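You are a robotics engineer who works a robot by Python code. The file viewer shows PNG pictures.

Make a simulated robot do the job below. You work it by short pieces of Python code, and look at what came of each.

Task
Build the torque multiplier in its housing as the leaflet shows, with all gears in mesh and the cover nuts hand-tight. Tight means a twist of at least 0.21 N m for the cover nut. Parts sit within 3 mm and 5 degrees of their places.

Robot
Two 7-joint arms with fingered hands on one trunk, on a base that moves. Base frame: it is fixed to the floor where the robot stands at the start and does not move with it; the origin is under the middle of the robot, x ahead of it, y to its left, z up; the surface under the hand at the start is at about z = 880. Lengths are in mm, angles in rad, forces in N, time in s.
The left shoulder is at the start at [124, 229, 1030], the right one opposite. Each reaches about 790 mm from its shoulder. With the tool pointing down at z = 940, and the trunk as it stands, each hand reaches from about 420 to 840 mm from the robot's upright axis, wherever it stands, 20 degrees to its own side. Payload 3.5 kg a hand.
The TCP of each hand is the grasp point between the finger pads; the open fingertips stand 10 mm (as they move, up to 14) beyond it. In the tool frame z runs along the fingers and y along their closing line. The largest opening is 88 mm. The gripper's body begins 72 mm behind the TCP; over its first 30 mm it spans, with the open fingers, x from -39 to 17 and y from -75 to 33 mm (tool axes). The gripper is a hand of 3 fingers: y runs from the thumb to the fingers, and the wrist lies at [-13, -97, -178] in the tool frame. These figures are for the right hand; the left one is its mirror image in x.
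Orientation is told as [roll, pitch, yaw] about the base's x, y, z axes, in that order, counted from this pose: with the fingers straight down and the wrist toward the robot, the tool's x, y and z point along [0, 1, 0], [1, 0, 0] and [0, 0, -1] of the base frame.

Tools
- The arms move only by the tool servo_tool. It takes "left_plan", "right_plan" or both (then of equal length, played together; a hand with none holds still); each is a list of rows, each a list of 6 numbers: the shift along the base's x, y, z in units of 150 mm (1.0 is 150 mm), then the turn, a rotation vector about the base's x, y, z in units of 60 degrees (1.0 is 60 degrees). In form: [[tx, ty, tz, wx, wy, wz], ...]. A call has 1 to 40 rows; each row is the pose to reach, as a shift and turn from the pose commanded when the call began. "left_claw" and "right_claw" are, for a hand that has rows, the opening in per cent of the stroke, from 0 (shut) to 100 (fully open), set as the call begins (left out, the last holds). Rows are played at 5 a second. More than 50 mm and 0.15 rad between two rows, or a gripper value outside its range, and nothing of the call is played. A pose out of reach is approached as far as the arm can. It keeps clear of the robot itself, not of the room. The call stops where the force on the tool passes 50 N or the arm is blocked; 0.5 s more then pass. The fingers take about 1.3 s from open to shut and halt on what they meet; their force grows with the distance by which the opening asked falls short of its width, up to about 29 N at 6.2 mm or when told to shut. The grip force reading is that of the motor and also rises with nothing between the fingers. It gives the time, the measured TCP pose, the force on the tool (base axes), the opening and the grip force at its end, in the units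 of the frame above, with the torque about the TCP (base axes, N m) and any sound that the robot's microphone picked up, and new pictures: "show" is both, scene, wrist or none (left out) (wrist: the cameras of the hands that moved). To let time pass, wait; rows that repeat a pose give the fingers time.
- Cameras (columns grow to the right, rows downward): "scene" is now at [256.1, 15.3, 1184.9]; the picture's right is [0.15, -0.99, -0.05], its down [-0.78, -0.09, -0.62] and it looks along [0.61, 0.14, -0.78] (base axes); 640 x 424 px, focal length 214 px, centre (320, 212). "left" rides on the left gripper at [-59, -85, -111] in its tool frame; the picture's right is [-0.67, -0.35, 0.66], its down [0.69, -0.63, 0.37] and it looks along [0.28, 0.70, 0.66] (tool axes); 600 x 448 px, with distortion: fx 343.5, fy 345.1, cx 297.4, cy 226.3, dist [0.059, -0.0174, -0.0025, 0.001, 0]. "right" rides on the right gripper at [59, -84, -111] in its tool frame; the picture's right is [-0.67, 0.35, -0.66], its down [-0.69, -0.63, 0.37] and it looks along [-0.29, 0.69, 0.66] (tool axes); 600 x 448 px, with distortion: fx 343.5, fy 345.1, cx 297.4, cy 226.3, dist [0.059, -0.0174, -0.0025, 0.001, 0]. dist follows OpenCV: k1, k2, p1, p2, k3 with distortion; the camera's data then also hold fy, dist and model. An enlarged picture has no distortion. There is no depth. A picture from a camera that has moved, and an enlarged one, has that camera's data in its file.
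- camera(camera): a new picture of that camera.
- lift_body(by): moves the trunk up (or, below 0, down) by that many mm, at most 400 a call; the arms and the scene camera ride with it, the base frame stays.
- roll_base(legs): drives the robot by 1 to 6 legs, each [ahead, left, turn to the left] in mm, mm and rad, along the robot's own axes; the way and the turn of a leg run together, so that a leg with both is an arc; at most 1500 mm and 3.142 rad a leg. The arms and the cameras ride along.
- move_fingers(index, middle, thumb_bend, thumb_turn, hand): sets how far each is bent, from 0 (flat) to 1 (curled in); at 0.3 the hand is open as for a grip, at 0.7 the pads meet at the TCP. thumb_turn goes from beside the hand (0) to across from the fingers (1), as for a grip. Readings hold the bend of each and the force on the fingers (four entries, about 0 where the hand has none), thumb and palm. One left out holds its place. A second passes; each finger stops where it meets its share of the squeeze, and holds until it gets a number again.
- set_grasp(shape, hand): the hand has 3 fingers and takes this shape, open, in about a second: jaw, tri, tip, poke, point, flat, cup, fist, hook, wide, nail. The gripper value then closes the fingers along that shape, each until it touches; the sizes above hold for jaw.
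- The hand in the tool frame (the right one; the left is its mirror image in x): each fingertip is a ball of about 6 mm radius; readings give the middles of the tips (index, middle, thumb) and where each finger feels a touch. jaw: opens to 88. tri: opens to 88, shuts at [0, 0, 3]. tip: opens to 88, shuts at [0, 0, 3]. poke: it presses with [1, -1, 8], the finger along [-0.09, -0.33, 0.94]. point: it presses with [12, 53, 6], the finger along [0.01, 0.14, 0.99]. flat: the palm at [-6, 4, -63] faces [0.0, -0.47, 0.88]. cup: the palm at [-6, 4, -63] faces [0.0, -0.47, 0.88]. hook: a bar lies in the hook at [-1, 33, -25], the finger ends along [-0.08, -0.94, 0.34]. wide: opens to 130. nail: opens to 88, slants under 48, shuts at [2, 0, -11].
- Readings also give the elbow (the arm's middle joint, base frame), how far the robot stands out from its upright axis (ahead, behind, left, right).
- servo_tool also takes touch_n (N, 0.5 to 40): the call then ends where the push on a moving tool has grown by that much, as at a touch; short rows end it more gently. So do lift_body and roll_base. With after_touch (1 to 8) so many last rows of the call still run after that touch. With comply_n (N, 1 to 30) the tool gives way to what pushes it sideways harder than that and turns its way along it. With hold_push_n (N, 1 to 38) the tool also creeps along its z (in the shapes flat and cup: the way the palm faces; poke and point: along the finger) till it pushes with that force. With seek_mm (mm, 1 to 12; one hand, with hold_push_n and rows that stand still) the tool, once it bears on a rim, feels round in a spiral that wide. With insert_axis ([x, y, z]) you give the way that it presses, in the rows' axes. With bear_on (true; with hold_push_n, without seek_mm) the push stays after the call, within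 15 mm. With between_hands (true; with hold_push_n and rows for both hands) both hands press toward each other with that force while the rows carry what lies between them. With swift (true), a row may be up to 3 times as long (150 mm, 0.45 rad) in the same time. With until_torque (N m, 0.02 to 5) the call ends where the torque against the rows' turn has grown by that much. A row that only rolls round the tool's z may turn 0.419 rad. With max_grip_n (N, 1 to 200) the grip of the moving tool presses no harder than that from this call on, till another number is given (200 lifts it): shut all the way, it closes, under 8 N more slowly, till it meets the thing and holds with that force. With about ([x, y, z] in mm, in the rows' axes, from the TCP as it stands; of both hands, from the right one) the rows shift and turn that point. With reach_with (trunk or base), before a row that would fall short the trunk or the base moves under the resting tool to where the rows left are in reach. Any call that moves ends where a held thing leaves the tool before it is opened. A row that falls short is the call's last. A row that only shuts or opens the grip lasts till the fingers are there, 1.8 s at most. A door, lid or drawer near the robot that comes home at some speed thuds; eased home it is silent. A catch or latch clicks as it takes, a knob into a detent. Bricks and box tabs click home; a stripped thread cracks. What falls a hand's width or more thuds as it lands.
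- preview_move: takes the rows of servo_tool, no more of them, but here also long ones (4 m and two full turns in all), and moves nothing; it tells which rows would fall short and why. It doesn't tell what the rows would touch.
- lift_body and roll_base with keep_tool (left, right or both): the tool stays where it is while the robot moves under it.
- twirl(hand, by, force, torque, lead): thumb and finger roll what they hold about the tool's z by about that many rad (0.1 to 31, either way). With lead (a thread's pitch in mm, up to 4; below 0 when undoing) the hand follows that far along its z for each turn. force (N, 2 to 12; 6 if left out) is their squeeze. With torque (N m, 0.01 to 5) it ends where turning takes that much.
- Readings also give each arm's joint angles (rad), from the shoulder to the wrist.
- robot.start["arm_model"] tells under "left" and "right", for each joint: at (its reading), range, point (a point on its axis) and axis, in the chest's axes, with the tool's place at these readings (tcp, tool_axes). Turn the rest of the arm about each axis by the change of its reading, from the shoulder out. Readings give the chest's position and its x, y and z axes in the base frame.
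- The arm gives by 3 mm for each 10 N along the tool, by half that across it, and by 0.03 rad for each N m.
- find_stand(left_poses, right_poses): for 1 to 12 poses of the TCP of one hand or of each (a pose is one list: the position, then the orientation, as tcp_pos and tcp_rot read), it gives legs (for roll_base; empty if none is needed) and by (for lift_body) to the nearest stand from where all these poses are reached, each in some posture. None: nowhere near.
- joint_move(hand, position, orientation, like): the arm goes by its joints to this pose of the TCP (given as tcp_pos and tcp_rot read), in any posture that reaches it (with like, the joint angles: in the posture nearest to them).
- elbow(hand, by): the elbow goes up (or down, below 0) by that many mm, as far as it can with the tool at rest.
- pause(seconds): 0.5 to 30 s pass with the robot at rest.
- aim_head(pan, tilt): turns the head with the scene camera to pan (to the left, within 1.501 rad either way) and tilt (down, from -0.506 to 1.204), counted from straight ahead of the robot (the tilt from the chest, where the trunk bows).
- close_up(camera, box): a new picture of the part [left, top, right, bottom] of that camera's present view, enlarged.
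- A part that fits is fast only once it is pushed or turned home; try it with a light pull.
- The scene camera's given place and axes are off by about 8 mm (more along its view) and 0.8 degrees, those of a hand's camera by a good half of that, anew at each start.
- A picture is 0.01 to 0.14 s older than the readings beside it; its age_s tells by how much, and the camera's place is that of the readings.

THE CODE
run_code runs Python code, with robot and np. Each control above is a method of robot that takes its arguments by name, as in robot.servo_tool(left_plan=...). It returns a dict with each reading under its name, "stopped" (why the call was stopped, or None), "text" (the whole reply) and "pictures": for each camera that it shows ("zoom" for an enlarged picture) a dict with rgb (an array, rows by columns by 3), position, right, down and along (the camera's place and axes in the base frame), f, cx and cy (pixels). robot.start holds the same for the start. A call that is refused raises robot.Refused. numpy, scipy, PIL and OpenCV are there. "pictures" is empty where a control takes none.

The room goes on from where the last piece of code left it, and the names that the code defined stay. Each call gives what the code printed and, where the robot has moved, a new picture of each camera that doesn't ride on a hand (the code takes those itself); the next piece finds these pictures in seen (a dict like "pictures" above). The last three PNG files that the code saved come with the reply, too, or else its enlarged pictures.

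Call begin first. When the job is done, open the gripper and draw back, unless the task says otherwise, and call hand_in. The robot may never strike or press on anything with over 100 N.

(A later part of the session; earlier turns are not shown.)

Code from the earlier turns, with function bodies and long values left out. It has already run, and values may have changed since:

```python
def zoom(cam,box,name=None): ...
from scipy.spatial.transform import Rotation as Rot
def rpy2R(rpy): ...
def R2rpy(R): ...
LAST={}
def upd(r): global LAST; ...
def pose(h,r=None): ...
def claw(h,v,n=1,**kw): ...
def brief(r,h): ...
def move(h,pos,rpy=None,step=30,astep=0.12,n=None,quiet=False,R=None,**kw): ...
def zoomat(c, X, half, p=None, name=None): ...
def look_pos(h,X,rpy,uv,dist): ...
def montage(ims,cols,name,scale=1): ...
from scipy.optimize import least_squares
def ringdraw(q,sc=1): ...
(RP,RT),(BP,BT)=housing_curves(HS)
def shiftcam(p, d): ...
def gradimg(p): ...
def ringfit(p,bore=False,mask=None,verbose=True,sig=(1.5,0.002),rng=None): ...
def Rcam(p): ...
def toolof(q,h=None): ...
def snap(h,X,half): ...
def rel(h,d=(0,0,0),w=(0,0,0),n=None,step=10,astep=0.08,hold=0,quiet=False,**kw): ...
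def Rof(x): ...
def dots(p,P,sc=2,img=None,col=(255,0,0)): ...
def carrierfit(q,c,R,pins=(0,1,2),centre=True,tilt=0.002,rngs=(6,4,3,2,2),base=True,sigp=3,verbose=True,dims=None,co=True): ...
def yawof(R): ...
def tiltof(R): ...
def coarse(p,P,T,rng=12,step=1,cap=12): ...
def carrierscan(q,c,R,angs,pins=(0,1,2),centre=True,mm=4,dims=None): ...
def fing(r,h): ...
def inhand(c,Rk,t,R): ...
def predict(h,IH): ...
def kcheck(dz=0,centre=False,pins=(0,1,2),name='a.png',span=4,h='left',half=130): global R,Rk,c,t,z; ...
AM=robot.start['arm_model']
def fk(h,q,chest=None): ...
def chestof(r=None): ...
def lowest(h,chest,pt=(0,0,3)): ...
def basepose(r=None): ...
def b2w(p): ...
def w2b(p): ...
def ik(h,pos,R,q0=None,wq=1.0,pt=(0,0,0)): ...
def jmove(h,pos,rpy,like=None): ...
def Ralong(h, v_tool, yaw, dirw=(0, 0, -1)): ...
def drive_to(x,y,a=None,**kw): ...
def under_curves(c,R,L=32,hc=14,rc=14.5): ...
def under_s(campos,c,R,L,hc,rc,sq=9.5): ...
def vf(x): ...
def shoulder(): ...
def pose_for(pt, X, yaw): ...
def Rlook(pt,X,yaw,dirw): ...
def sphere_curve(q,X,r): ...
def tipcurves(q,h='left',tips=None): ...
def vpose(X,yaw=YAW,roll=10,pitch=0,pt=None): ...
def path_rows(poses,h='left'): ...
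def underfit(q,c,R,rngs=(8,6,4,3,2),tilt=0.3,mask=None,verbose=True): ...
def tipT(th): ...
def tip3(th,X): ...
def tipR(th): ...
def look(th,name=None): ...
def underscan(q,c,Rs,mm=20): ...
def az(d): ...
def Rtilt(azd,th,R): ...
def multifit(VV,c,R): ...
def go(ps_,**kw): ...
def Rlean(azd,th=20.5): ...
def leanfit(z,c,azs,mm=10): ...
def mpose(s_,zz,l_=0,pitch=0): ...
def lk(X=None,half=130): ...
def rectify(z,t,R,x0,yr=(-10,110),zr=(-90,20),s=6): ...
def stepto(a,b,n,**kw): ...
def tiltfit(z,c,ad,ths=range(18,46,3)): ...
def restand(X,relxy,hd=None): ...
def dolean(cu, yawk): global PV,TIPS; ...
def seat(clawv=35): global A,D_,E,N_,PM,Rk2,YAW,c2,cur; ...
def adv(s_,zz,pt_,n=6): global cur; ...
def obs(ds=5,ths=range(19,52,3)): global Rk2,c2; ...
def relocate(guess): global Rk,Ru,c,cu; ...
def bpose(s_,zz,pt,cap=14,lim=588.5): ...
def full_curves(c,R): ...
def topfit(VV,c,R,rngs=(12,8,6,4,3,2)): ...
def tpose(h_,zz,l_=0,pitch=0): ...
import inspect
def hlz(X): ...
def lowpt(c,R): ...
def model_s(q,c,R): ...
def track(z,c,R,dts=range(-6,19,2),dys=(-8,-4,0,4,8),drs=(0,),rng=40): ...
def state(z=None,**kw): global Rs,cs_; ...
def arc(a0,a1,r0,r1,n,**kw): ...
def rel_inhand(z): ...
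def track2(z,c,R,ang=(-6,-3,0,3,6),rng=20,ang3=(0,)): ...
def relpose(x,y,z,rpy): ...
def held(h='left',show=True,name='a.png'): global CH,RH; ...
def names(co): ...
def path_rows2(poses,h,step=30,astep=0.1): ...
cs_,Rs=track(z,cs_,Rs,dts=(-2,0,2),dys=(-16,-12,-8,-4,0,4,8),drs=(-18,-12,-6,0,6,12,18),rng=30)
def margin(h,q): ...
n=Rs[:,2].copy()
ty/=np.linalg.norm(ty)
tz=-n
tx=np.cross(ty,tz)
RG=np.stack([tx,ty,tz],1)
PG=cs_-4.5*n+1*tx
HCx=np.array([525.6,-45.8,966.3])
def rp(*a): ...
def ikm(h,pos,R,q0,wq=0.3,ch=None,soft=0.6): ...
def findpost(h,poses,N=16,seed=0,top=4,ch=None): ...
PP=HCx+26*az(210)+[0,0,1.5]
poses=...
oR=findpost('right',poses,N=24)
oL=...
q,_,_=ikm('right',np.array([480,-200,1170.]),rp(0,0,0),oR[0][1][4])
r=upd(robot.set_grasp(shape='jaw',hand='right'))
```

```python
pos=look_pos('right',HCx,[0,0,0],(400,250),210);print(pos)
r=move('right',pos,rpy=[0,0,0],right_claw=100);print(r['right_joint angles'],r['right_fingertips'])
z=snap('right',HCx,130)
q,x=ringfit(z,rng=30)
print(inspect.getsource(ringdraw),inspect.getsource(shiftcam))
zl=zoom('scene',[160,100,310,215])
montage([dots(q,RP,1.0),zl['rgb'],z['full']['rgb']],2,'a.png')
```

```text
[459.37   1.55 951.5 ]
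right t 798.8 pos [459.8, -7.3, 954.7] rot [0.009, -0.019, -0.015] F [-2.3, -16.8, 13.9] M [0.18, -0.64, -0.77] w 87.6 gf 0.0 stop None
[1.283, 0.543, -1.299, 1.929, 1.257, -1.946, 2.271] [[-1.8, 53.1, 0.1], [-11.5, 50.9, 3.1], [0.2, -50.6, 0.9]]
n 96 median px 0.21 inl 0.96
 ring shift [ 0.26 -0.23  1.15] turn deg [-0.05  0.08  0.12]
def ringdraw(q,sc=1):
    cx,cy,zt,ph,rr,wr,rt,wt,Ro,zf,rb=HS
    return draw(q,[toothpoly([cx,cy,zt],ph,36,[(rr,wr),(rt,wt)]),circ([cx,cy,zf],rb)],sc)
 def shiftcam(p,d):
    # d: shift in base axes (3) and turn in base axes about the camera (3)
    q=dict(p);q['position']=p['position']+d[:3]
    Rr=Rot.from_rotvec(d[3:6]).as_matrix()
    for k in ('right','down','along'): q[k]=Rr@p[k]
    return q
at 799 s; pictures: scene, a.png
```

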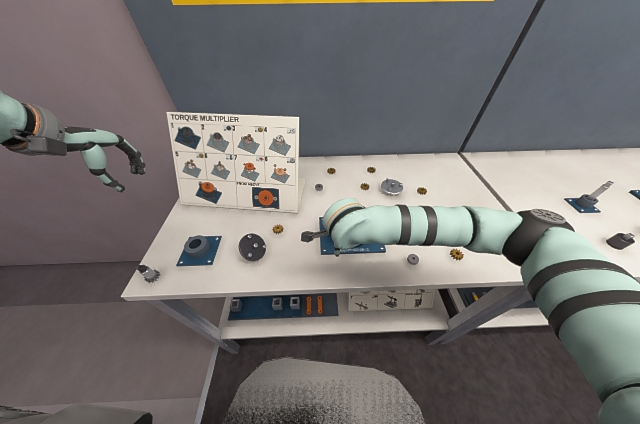

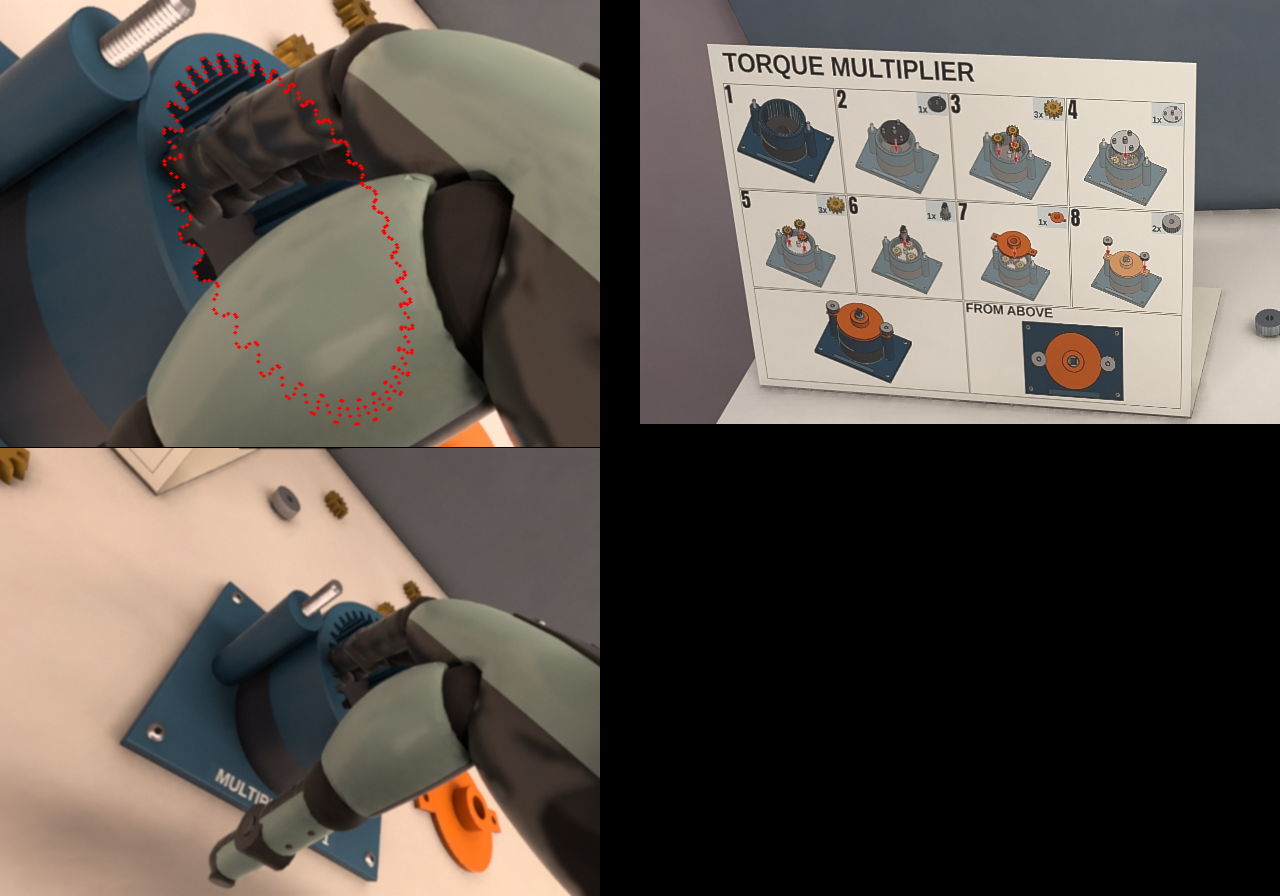

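```python
r=rel('right',[2,-16,3],n=3);fing(r,'right')
r=rel('right',[0,0,90],step=15);fing(r,'right')
r=upd(robot.set_grasp(shape='jaw',hand='right'));print(r['right_fingertips'],r['right_gripper_width'])
def clear_ok(h,poses,tips=None,zmin=900):
    # rough check of finger tips / camera / body along a path against table, housing and leaflet
    p0,Rc=pose(h);sx=1 if h=='right' else -1
    pts=[np.array(a) for a in (tips or LAST[h+'_fingertips'])]+[np.array([59*sx,-85,-111.]),np.array([0,-75,-72.]),np.array([0,60,-30.])]
    bad=[]
    for pos,R in poses:
        w=Rot.from_matrix(R@Rc.T).as_rotvec()
        for s in np.linspace(0,1,15):
            t=p0+(np.array(pos)-p0)*s;Rt=Rot.from_rotvec(w*s).as_matrix()@Rc
            for k,a in enumerate(pts):
                X=t+Rt@a;m=12 if k<3 else 35
                if X[2]<880+m+8: bad.append(('table',k,X.round()))
                if np.hypot(*(X-HCx)[:2])<80+m and X[2]<990+m: bad.append(('housing',k,X.round()))
                if 100<X[1]<590 and X[2]<1165+m and X[0]>607+(X[2]-880)*0.29-m-15: bad.append(('leaflet',k,X.round()))
        p0,Rc=np.array(pos),R
    if bad: print('NOT CLEAR',bad[0],bad[-1])
    return not bad
def safe(h,*poses,step=35,astep=0.12,quiet=False,**kw):
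    assert clear_ok(h,poses)
    rows=path_rows2(poses,h,step,astep)
    pv=robot.preview_move(**{h+'_plan':rows})['text'].split('\n')[0]
    assert 'every row' in pv,pv
    r=upd(robot.servo_tool(**{h+'_plan':rows},**kw))
    if not quiet: brief(r,h);print('  q',r[h+'_joint angles'])
    return r
z=snap('right',HCx,130)
q,x=ringfit(z,rng=20)
montage([dots(q,RP,1.0),z['full']['rgb']],2,'a.png')
```

```text
right t 799.9 pos [463.6, -17.2, 955.7] rot [0.01, -0.022, -0.009] F [-0.8, -9.2, 11.4] M [0.18, -0.56, -0.44] w 86.6 gf 0.0 stop None
  tips [[8.0, 48.4, 3.1], [-8.8, 49.8, 2.4], [-0.7, -50.6, 0.8]] ff [20.3, 0.1, 0.0, 0.0, 0.0, 0.0] touch [[9.8, 44.6, -7.2], None, None]
right t 801.6 pos [460.1, -13.2, 1043.3] rot [0.001, 0.001, 0.002] F [0.2, 0.1, 0.5] M [0.01, 0.01, -0.02] w 87.8 gf 0.1 stop None
  tips [[5.4, 48.8, 2.1], [-8.8, 49.8, 2.4], [-0.7, -50.6, 0.8]] ff [0.1, 0.0, 0.1, 0.1, 0.0, 0.0] touch None
[[5.4, 48.8, 2.1], [-8.8, 49.8, 2.4], [-0.7, -50.6, 0.8]] 87.8
n 224 median px 0.16 inl 0.99
 ring shift [-0.9   0.11  0.51] turn deg [0.01 0.02 0.  ]
at 803 s; pictures: scene, a.png
```

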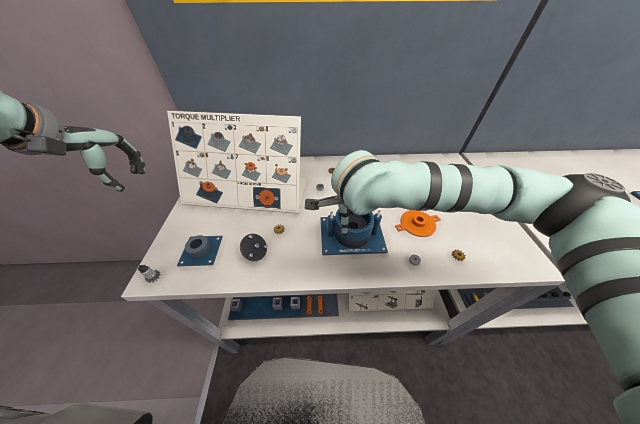

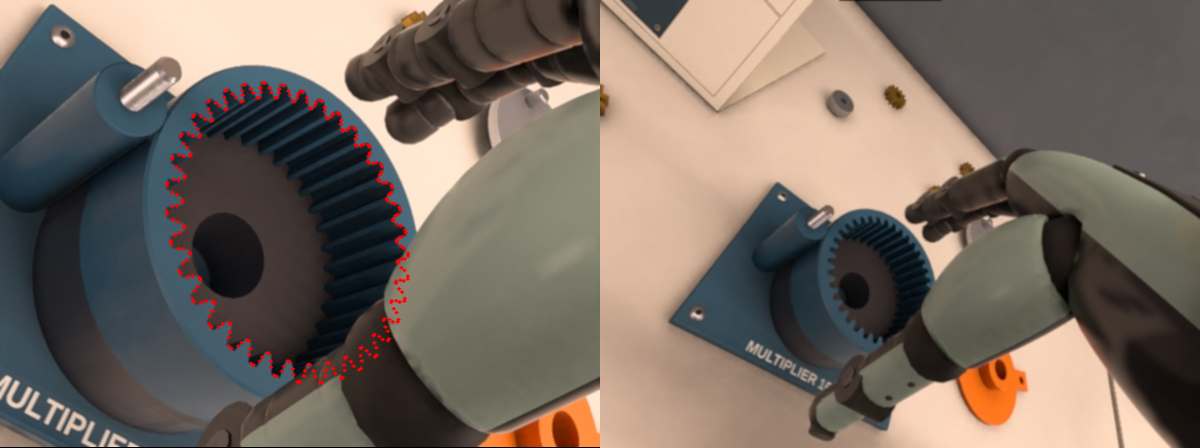

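```python
r=safe('right',(np.array([430,100,1040.]),rp(0.4,0,-0.1)),(PG+45*n,RG))
z=snap('right',cs_,140)
c_r,R_r=track2(z,cs_,Rs,ang=(0,),rng=20)
t,Rt=toolof(z['full']);print('carrier in tool',Rt.T@(c_r-t),Rt.T@R_r[:,2],c_r)
zs=zoomat('scene',PG+45*n,60);montage([zs['rgb'],z['full']['rgb']],2,'b.png')
```

```text
right t 804.9 pos [429.7, 201.2, 943.8] rot [0.753, 0.003, -0.145] F [0.7, 0.9, -0.2] M [0.01, 0.02, -0.02] w 87.8 gf 0.0 stop None
  q [1.138, 0.154, -1.326, 1.663, 0.572, -1.428, 2.66]
[[7.66, 0.0, 0.0, 0.0]]
n 122 median px 0.29 inl 0.90
carrier in tool [-0.83 -1.01 40.85] [-0.01  0.01 -1.  ] [431.63 227.32 913.31]
at 805 s; pictures: scene, a.png, b.png
```

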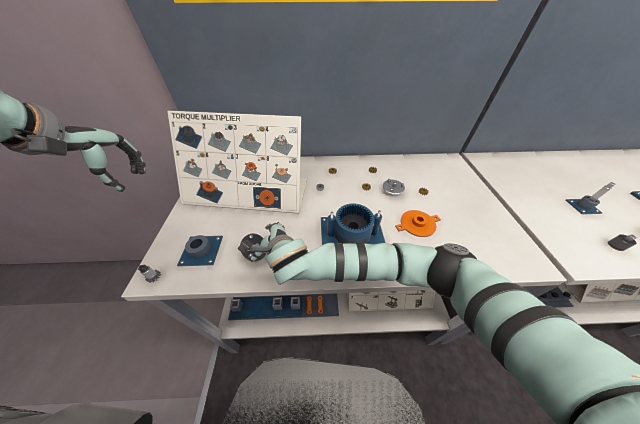

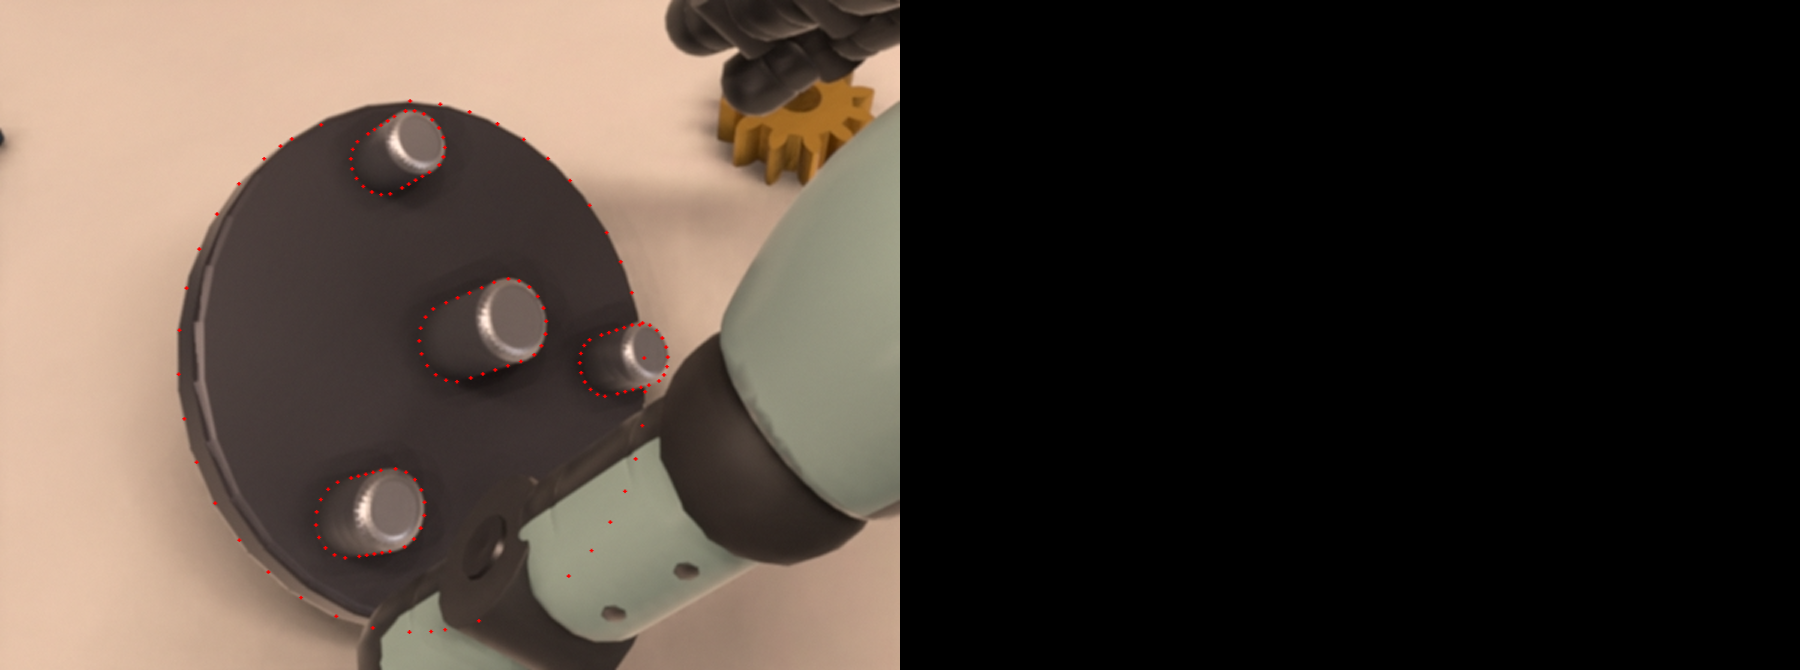

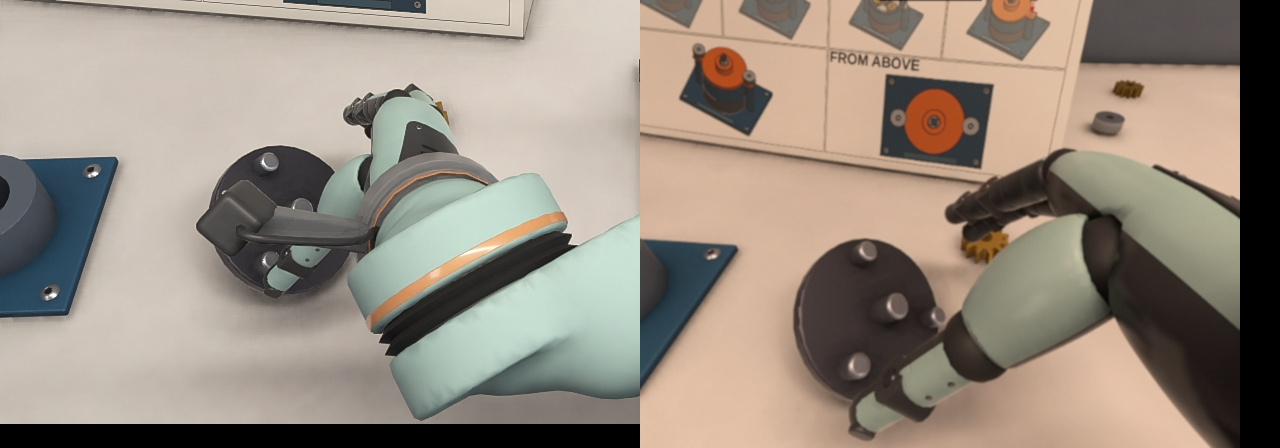

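```python
d=Rt.T@(c_r-t)-np.array([-1,-0.5,-3.0])
r=rel('right',Rt@d,step=5,touch_n=3);fing(r,'right')
if not r['stopped']:
    r=claw('right',0,n=4,max_grip_n=16);brief(r,'right');fing(r,'right')
    r=rel('right',[0,0,12],n=4);fing(r,'right')
    CH=np.array([-1,-0.5,-3.]);RH=Rt.T@R_r
    z=held('right')
```

```text
right t 807.2 pos [433.1, 232.3, 911.4] rot [0.75, 0.004, -0.145] F [-0.6, 0.2, -0.5] M [0.01, -0.03, -0.04] w 87.8 gf 0.1 stop None
  tips [[5.4, 48.8, 2.1], [-8.8, 49.8, 2.4], [-0.7, -50.6, 0.8]] ff [0.1, 0.0, 0.0, 0.0, 0.0, 0.0] touch None
right t 809.1 pos [433.3, 231.8, 911.4] rot [0.75, 0.004, -0.145] F [-1.4, 2.0, 0.4] M [-0.01, 0.01, -0.03] w 73.7 gf 16.2 stop None
  tips [[5.1, 42.6, 2.4], [-10.1, 43.6, 3.1], [0.4, -43.2, 2.8]] ff [11.2, 5.2, 0.0, 0.0, 16.8, 0.1] touch [[5.4, 39.1, 1.2], [-8.6, 39.1, 3.3], [0.0, -40.2, -0.5]]
right t 810.1 pos [433.0, 231.4, 923.0] rot [0.75, 0.004, -0.145] F [-0.2, 0.5, -3.8] M [-0.01, -0.01, -0.01] w 73.7 gf 16.3 stop None
  tips [[5.1, 42.6, 2.4], [-10.1, 43.6, 3.1], [-1.6, -43.3, 2.7]] ff [10.6, 6.2, 0.0, 0.0, 16.7, 0.0] touch [[4.0, 39.3, 1.3], [-10.0, 38.4, 2.7], [-2.8, -39.4, -1.0]]
[[4.71, 0.0, 0.0, 0.0], [3.96, 0.0, 0.0, 6.0], [3.84, -5.0, 0.0, 0.0]]
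n 82 median px 0.36 inl 0.89
t 810.1 in hand c [-3.09 -0.47 -3.54] n [-0.  0. -1.] x [ 0.87  0.49 -0.  ]
at 810 s; pictures: scene, a.png
```

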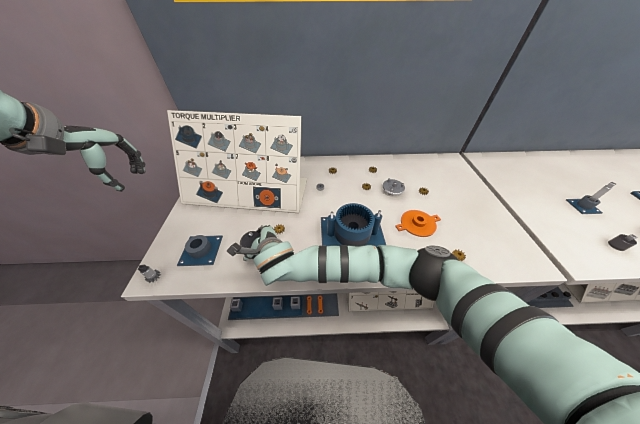

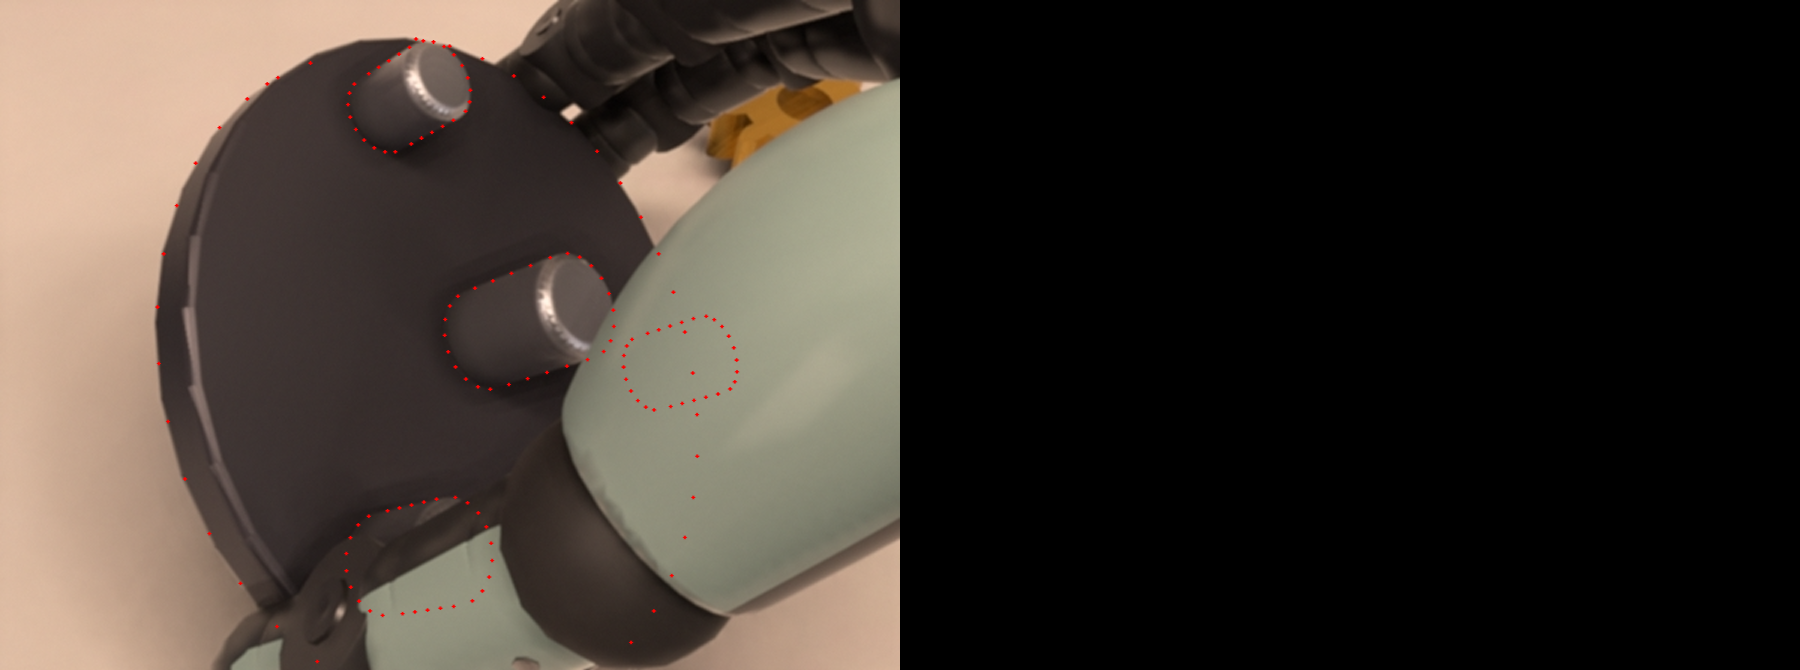

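```python
t,Rt=pose('right')
r=move('right',t,rpy=[0,0,0],astep=0.08);fing(r,'right');print(r['right_joint angles'])
z=held('right')
r=upd(robot.pause(seconds=8));brief(r,'right');fing(r,'right')
z=held('right')
```

```text
right t 812.6 pos [432.8, 231.6, 923.0] rot [0.007, -0.005, 0.001] F [0.0, -0.1, -4.3] M [0.03, 0.02, 0.0] w 73.7 gf 16.8 stop None
  tips [[5.1, 42.6, 2.4], [-10.1, 43.6, 3.1], [1.3, -44.4, 3.2]] ff [10.7, 5.3, 0.0, 0.0, 16.1, 0.0] touch [[4.7, 39.1, 2.0], [-9.3, 39.0, 2.8], [0.1, -39.9, 0.2]]
[1.583, -0.223, -1.47, 1.028, 1.3, -1.667, 2.21]
[[3.88, -5.0, 0.0, 0.0], [3.85, 0.0, 0.0, 0.0], [3.68, 0.0, -5.0, 0.0]]
n 80 median px 0.51 inl 0.74
t 812.6 in hand c [-2.47  0.27 -2.84] n [-0.02 -0.06 -1.  ] x [ 0.87  0.49 -0.04]
right t 820.6 pos [433.3, 231.2, 922.9] rot [0.007, -0.004, -0.001] F [-0.4, 0.1, -4.8] M [0.01, 0.01, 0.01] w 73.7 gf 15.9 stop None
  tips [[5.1, 42.6, 2.4], [-9.4, 43.0, 3.0], [1.3, -44.4, 3.2]] ff [10.7, 5.6, 0.0, 0.0, 16.0, 0.1] touch [[4.8, 39.3, 1.8], [-8.0, 39.2, 3.4], [-0.1, -39.9, 0.2]]
[[4.54, -5.0, 0.0, 0.0], [4.5, 0.0, 0.0, 0.0], [3.93, 5.0, 0.0, 0.0]]
n 79 median px 0.59 inl 0.75
t 820.6 in hand c [-2.22  0.37 -2.65] n [-0.02 -0.06 -1.  ] x [ 0.87  0.48 -0.05]
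at 821 s; pictures: scene, a.png
```

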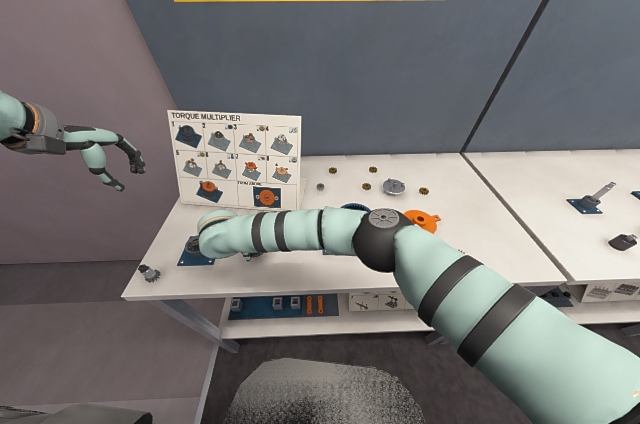

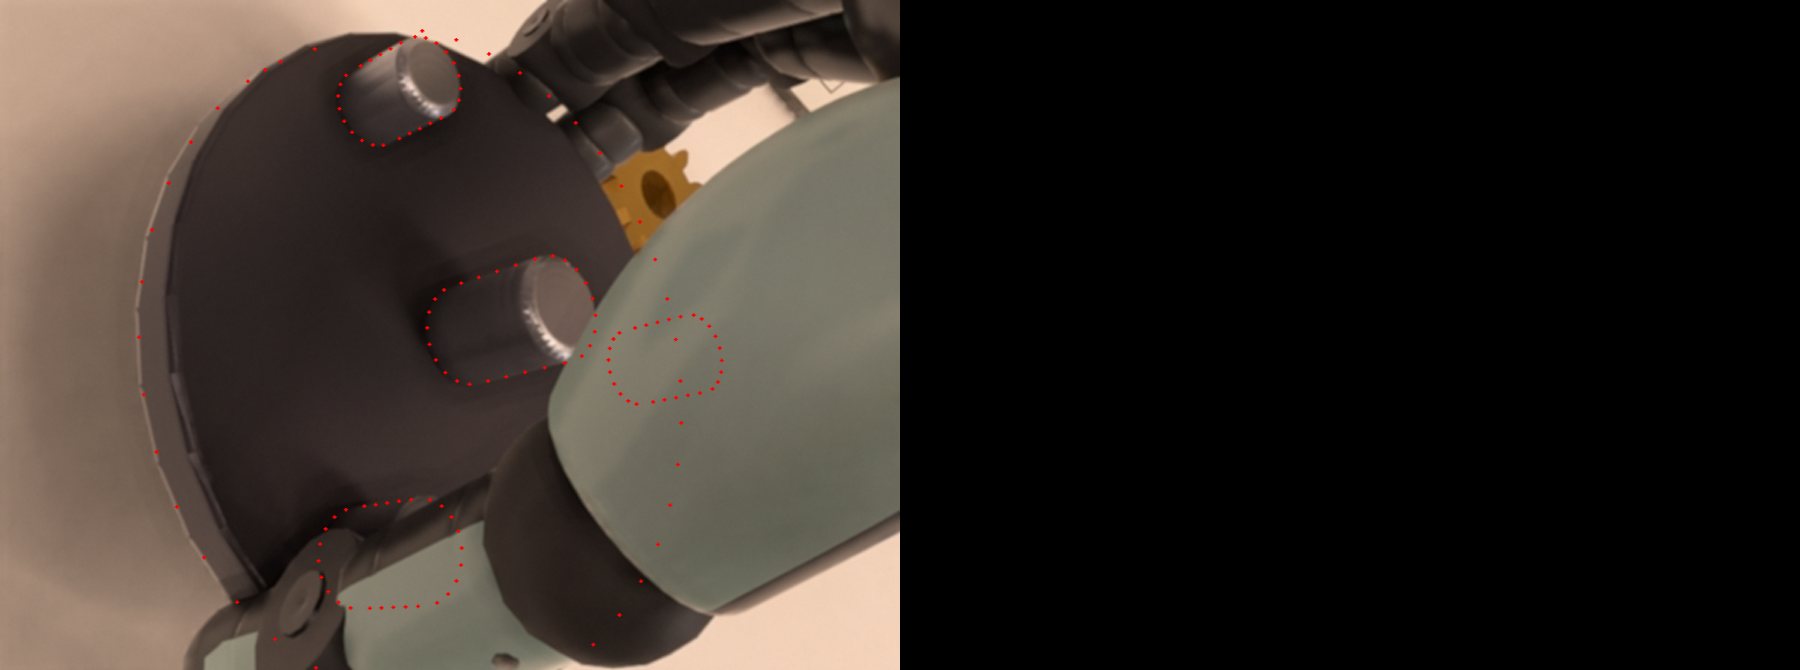

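```python
CH=np.array([-2.2,0.0,-2.9])
Rp_=rp(0,0,0.52)
def tcp_for(cw,Rt,ch): return np.array(cw,float)-Rt@ch
above=tcp_for(HCx+18*az(210)+[0,0,6+45],Rp_,CH);print(above)
r=safe('right',(np.array([440,170,960.]),rp(0,0,0.1)),(np.array([445,90,1018.]),rp(0,0,0.25)),(np.array([465,-20,1018.]),rp(0,0,0.45)),(above,Rp_),step=25)
fing(r,'right')
if r['right_force'][2]<-3 and not r['stopped']:
    r=rel('right',[0,0,-39],step=6,touch_n=3)
z=snap('right',HCx+10*az(210),170)
q,x=ringfit(z,rng=10)
t,Rt=toolof(q)
c_r,R_r,P=carrierfit(q,t+Rt@CH,Rt@Rot.from_euler('xz',[0,0]).as_matrix()@np.array([[0.87,0.49,0],[0.49,-0.87,0],[0,0,-1]]),pins=(0,),tilt=0.01)
print('carrier',c_r,c_r-HCx,'in hand',Rt.T@(c_r-t),R_r[:,2],np.degrees(np.arctan2(R_r[1,0],R_r[0,0])))
montage([dots(q,np.vstack([RP,model_s(q,c_r,R_r)[0]]),1.5)],1,'a.png')
```

```text
[ 508.92  -52.89 1014.4 ]
right t 824.2 pos [510.4, -54.8, 1014.9] rot [-0.004, -0.002, 0.515] F [-0.2, -0.6, -3.4] M [0.03, -0.02, 0.0] w 74.1 gf 16.0 stop None
  q [1.433, 0.892, -1.316, 1.908, 1.344, -1.229, 1.304]
  tips [[5.1, 42.6, 2.4], [-9.3, 42.3, 4.0], [1.3, -44.4, 3.2]] ff [10.4, 5.4, 0.1, 0.1, 15.6, 0.1] touch [[5.4, 39.0, 2.2], [-9.2, 39.2, 4.3], [0.6, -39.6, -0.2]]
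right t 826.4 pos [511.1, -53.3, 977.6] rot [-0.004, -0.002, 0.515] F [-0.1, -0.6, -4.0] M [0.03, 0.0, 0.01] w 74.2 gf 15.7 stop None
n 138 median px 0.14 inl 0.93
 ring shift [ 1.25 -0.03 -0.62] turn deg [-0.08  0.02  0.04]
n 41 median px 0.68 inl 0.68
carrier [511.16 -57.28 981.64] [-14.44 -11.48  15.34] in hand [-3.63 -0.66 -4.91] [-0.   -0.01  1.  ] 89.60625062580178
at 826 s; pictures: scene, a.png
```

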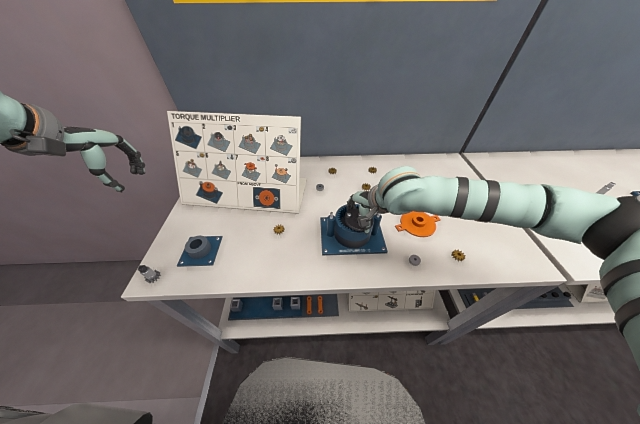

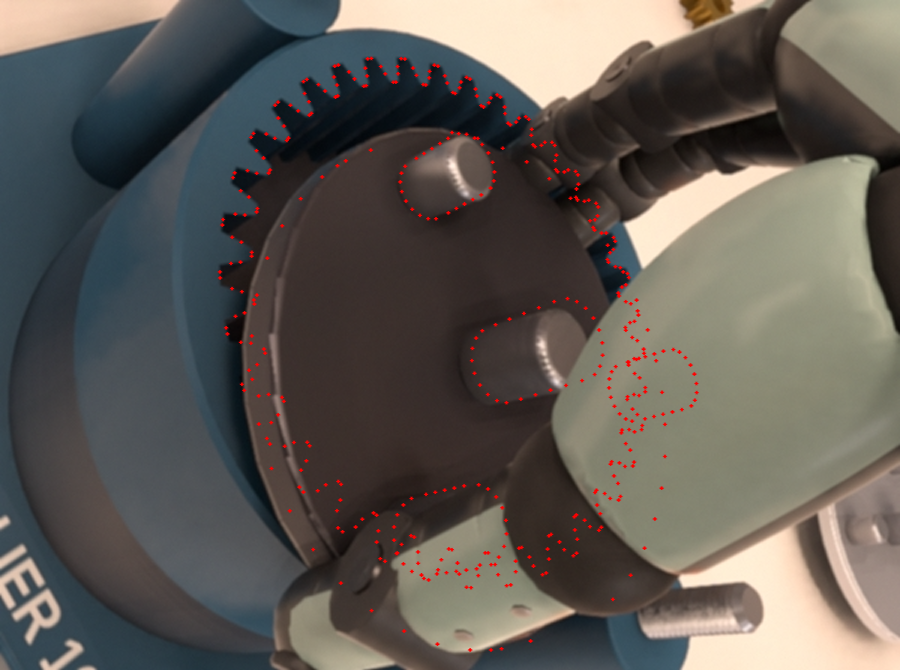

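```python
r=rel('right',8*az(210)+[0,0,-3.5],n=4,touch_n=3)
r=rel('right',8*az(210),n=10,touch_n=1.5)
r=rel('right',-0.5*az(210)+[0,0,-7],n=10,touch_n=4.5);fing(r,'right')
r=upd(robot.pause(seconds=0.5));print(r['right_mean force'])
z=snap('right',HCx+15*az(210),170)
q,x=ringfit(z,rng=10)
t,Rt=toolof(q);print(t+Rt@CH-HCx)
c_r,R_r=topfit([q],t+Rt@CH,R_r,rngs=(8,6,4,3,2))
print('carrier',c_r,c_r-HCx,'in hand',Rt.T@(c_r-t),R_r[:,2],np.degrees(np.arctan2(R_r[1,0],R_r[0,0])))
```

```text
right t 828.2 pos [503.1, -57.1, 973.2] rot [-0.004, -0.002, 0.515] F [0.6, -0.2, -3.3] M [-0.01, -0.01, -0.01] w 73.6 gf 16.0 stop None
right t 829.4 pos [501.6, -59.1, 971.0] rot [-0.004, -0.002, 0.515] F [1.7, 1.5, -2.8] M [-0.04, -0.02, 0.01] w 73.7 gf 16.1 stop stopped in row 4 (right hand): the force on the tool changed by as much as was asked; the commanded pose now lies on the row's line, as far along as the tool got
right t 831.2 pos [500.9, -57.5, 971.5] rot [-0.006, -0.002, 0.515] F [1.5, 0.5, -2.1] M [-0.04, -0.03, -0.02] w 73.4 gf 15.6 stop stopped in row 6 (right hand): the force on the tool changed by as much as was asked; the commanded pose now lies on the row's line, as far along as the tool got
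  tips [[5.5, 40.4, 3.6], [-9.3, 42.3, 4.0], [-0.7, -43.9, 1.9]] ff [10.7, 5.4, 0.0, 0.0, 15.2, 0.0] touch [[5.8, 37.9, 2.4], [-9.1, 38.4, 3.9], [0.3, -40.4, -0.1]]
[0.85, 0.53, -1.75]
n 125 median px 0.15 inl 0.94
 ring shift [-0.44 -0.13 -0.31] turn deg [-0.02  0.05  0.05]
[-23.63 -14.31   8.06]
n 90 median px 0.31 inl 0.88
carrier [501.03 -60.47 973.84] [-24.57 -14.67   7.54] in hand [-2.05 -1.   -2.39] [ 0. -0.  1.] 90.76575405182649
at 832 s; pictures: scene, a.png
```

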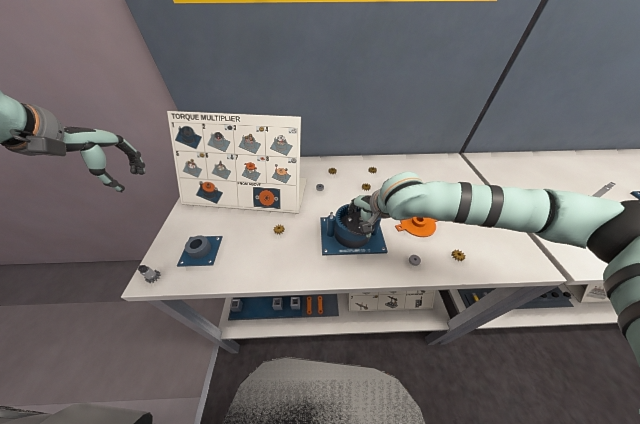

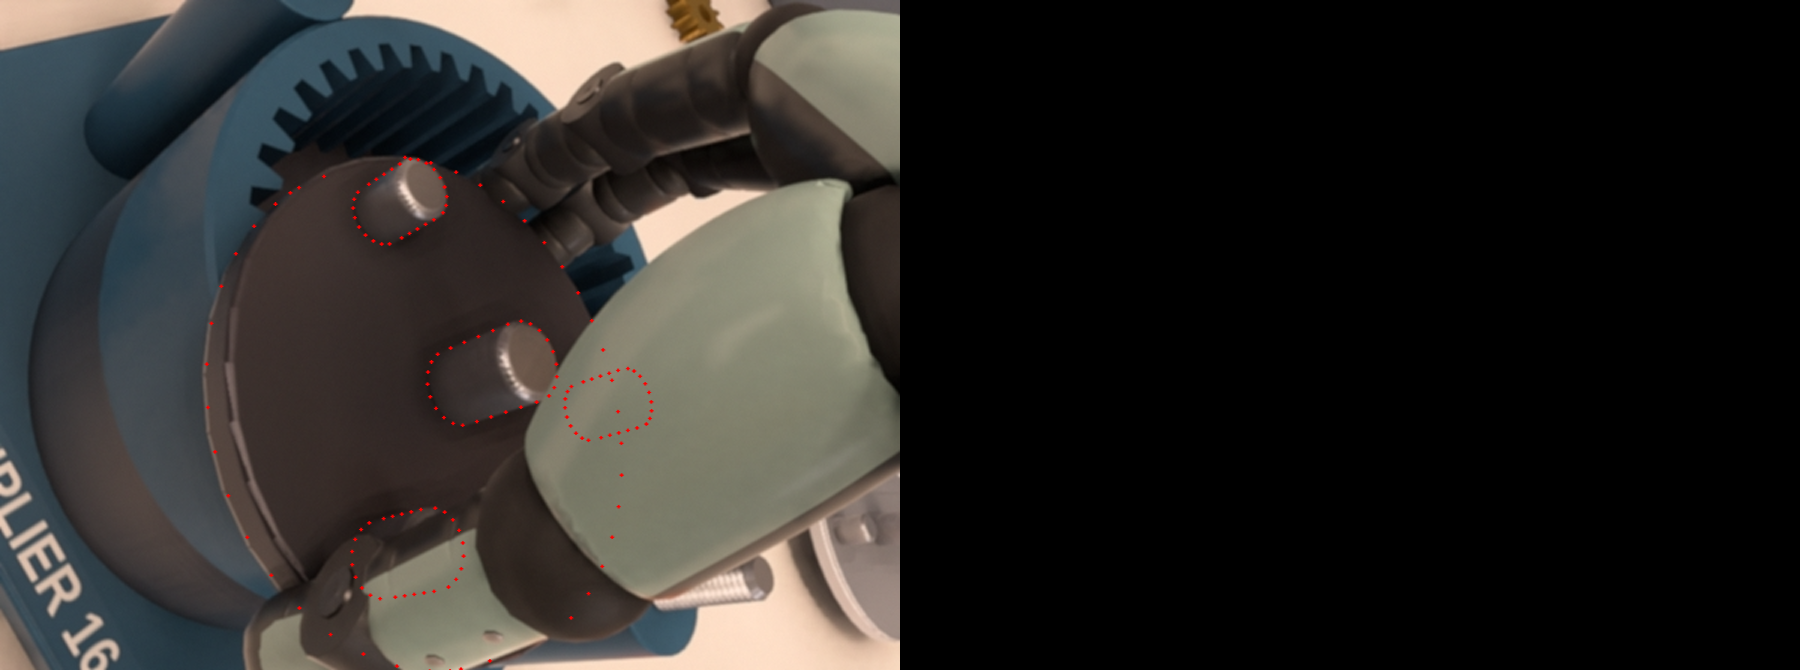

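```python
r=rel('right',[0,0,-0.8],n=2,hold=1)
r=claw('right',0,n=3,max_grip_n=5);brief(r,'right')
for v in (92,100): r=claw('right',v,n=2)
brief(r,'right');fing(r,'right')
r=rel('right',[0,0,45],step=6,touch_n=2)
z=snap('right',HCx+15*az(210),170)
q,x=ringfit(z,rng=10)
c_r,R_r=topfit([q],c_r,R_r,rngs=(8,6,4,3,2))
print('carrier',c_r,c_r-HCx,R_r[:,2],np.degrees(np.arctan2(R_r[1,0],R_r[0,0])))
```

```text
right t 832.4 pos [500.8, -57.4, 971.4] rot [-0.004, -0.002, 0.515] F [0.3, 0.4, -2.5] M [-0.03, 0.02, 0.03] w 72.8 gf 16.0 stop None
right t 833.5 pos [500.6, -57.5, 971.3] rot [-0.004, -0.002, 0.515] F [1.0, 0.4, -1.7] M [-0.01, 0.0, 0.02] w 72.7 gf 5.7 stop None
right t 840.2 pos [501.1, -57.7, 969.1] rot [-0.004, -0.002, 0.515] F [-0.4, -0.1, 0.2] M [-0.01, 0.02, 0.01] w 80.3 gf 0.1 stop None
  tips [[5.1, 49.0, 2.2], [-9.5, 49.9, 3.4], [0.4, -49.6, 1.5]] ff [0.1, 0.1, 0.0, 0.1, 0.1, 0.1] touch None
right t 842.5 pos [501.3, -58.2, 1014.9] rot [-0.004, -0.002, 0.515] F [0.3, 0.2, 0.3] M [0.03, -0.05, -0.01] w 80.3 gf 0.1 stop None
n 185 median px 0.18 inl 0.99
 ring shift [ 1.21  0.14 -0.22] turn deg [-0.02  0.01  0.  ]
n 138 median px 0.25 inl 0.83
carrier [500.86 -60.46 974.12] [-24.74 -14.66   7.82] [0. 0. 1.] 90.50815305120193
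at 843 s; pictures: scene, a.png
```

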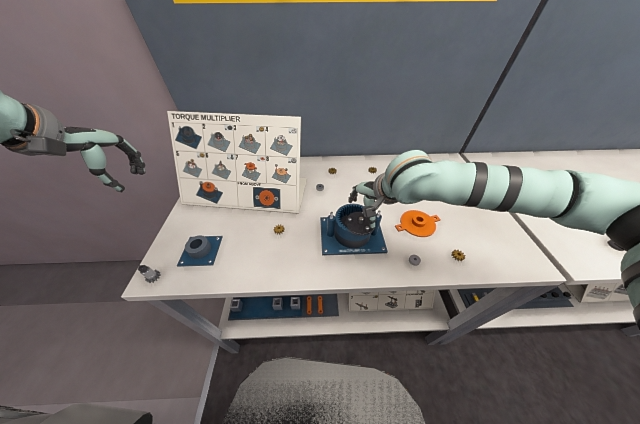

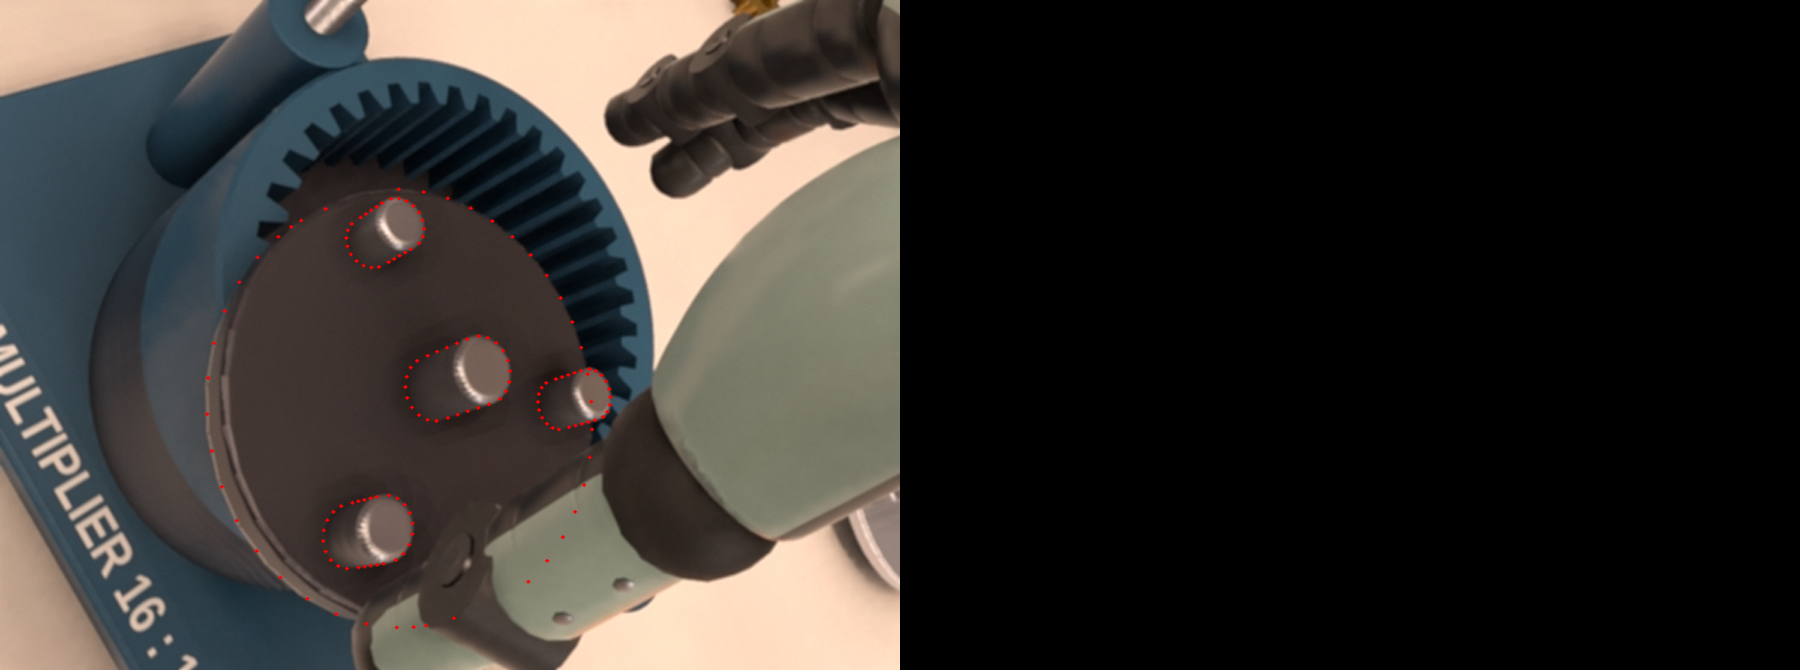

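```python
r=safe('right',(np.array([505,-70,1050.]),rp(0,0,0.6)),(np.array([520,-210,1060.]),rp(0,0,1.2)))
r=upd(robot.set_grasp(shape='tip',hand='right'))
r=claw('right',40,n=2,max_grip_n=12)
r=upd(robot.set_grasp(shape='tip',hand='left'))
r=claw('left',32,n=2,max_grip_n=12);print(r['left_fingertips'],r['left_gripper_width'])
YL=np.radians(-60)
r=safe('left',(np.array([470,150,1100.]),rp(0,0,-0.6)),(c_r+[0,0,45],rp(0,0,YL)))
z=snap('left',c_r,170)
q,x=ringfit(z,rng=14)
c_l,R_l=topfit([q],c_r,R_r,rngs=(8,6,4,3,2))
t,Rt=toolof(q)
print('carrier',c_l,c_l-HCx,R_l[:,2],np.degrees(np.arctan2(R_l[1,0],R_l[0,0])),'in tool',Rt.T@(c_l-t));print(r['left_fingertips'])
```

```text
right t 847.0 pos [519.7, -210.0, 1060.2] rot [0.003, -0.005, 1.207] F [1.3, 0.1, 0.4] M [0.02, 0.01, 0.0] w 80.3 gf 0.1 stop None
  q [1.232, 1.23, -1.03, 1.663, 2.271, -1.227, -0.258]
[[-0.1, 18.7, 2.5], [7.3, -2.6, -40.0], [-0.1, -18.5, 2.1]] 27.6
left t 856.5 pos [498.8, -61.6, 1021.3] rot [0.003, 0.003, -1.044] F [0.6, 0.2, -0.5] M [-0.03, 0.01, 0.01] w 29.0 gf 0.0 stop None
  q [1.164, 0.386, -0.799, 1.602, 1.478, -1.557, 0.609]
n 102 median px 0.06 inl 0.96
 ring shift [ 0.23 -1.09 -0.26] turn deg [ 0.03 -0.06  0.08]
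n 142 median px 0.21 inl 0.86
carrier [501.49 -60.42 973.35] [-24.11 -14.62   7.05] [ 0. -0.  1.] 90.53589772169927 in tool [ 3.89 -0.73 47.63]
[[0.2, 20.4, 2.4], [7.3, -2.6, -40.0], [0.4, -20.5, 1.6]]
at 856 s; pictures: scene, a.png
```

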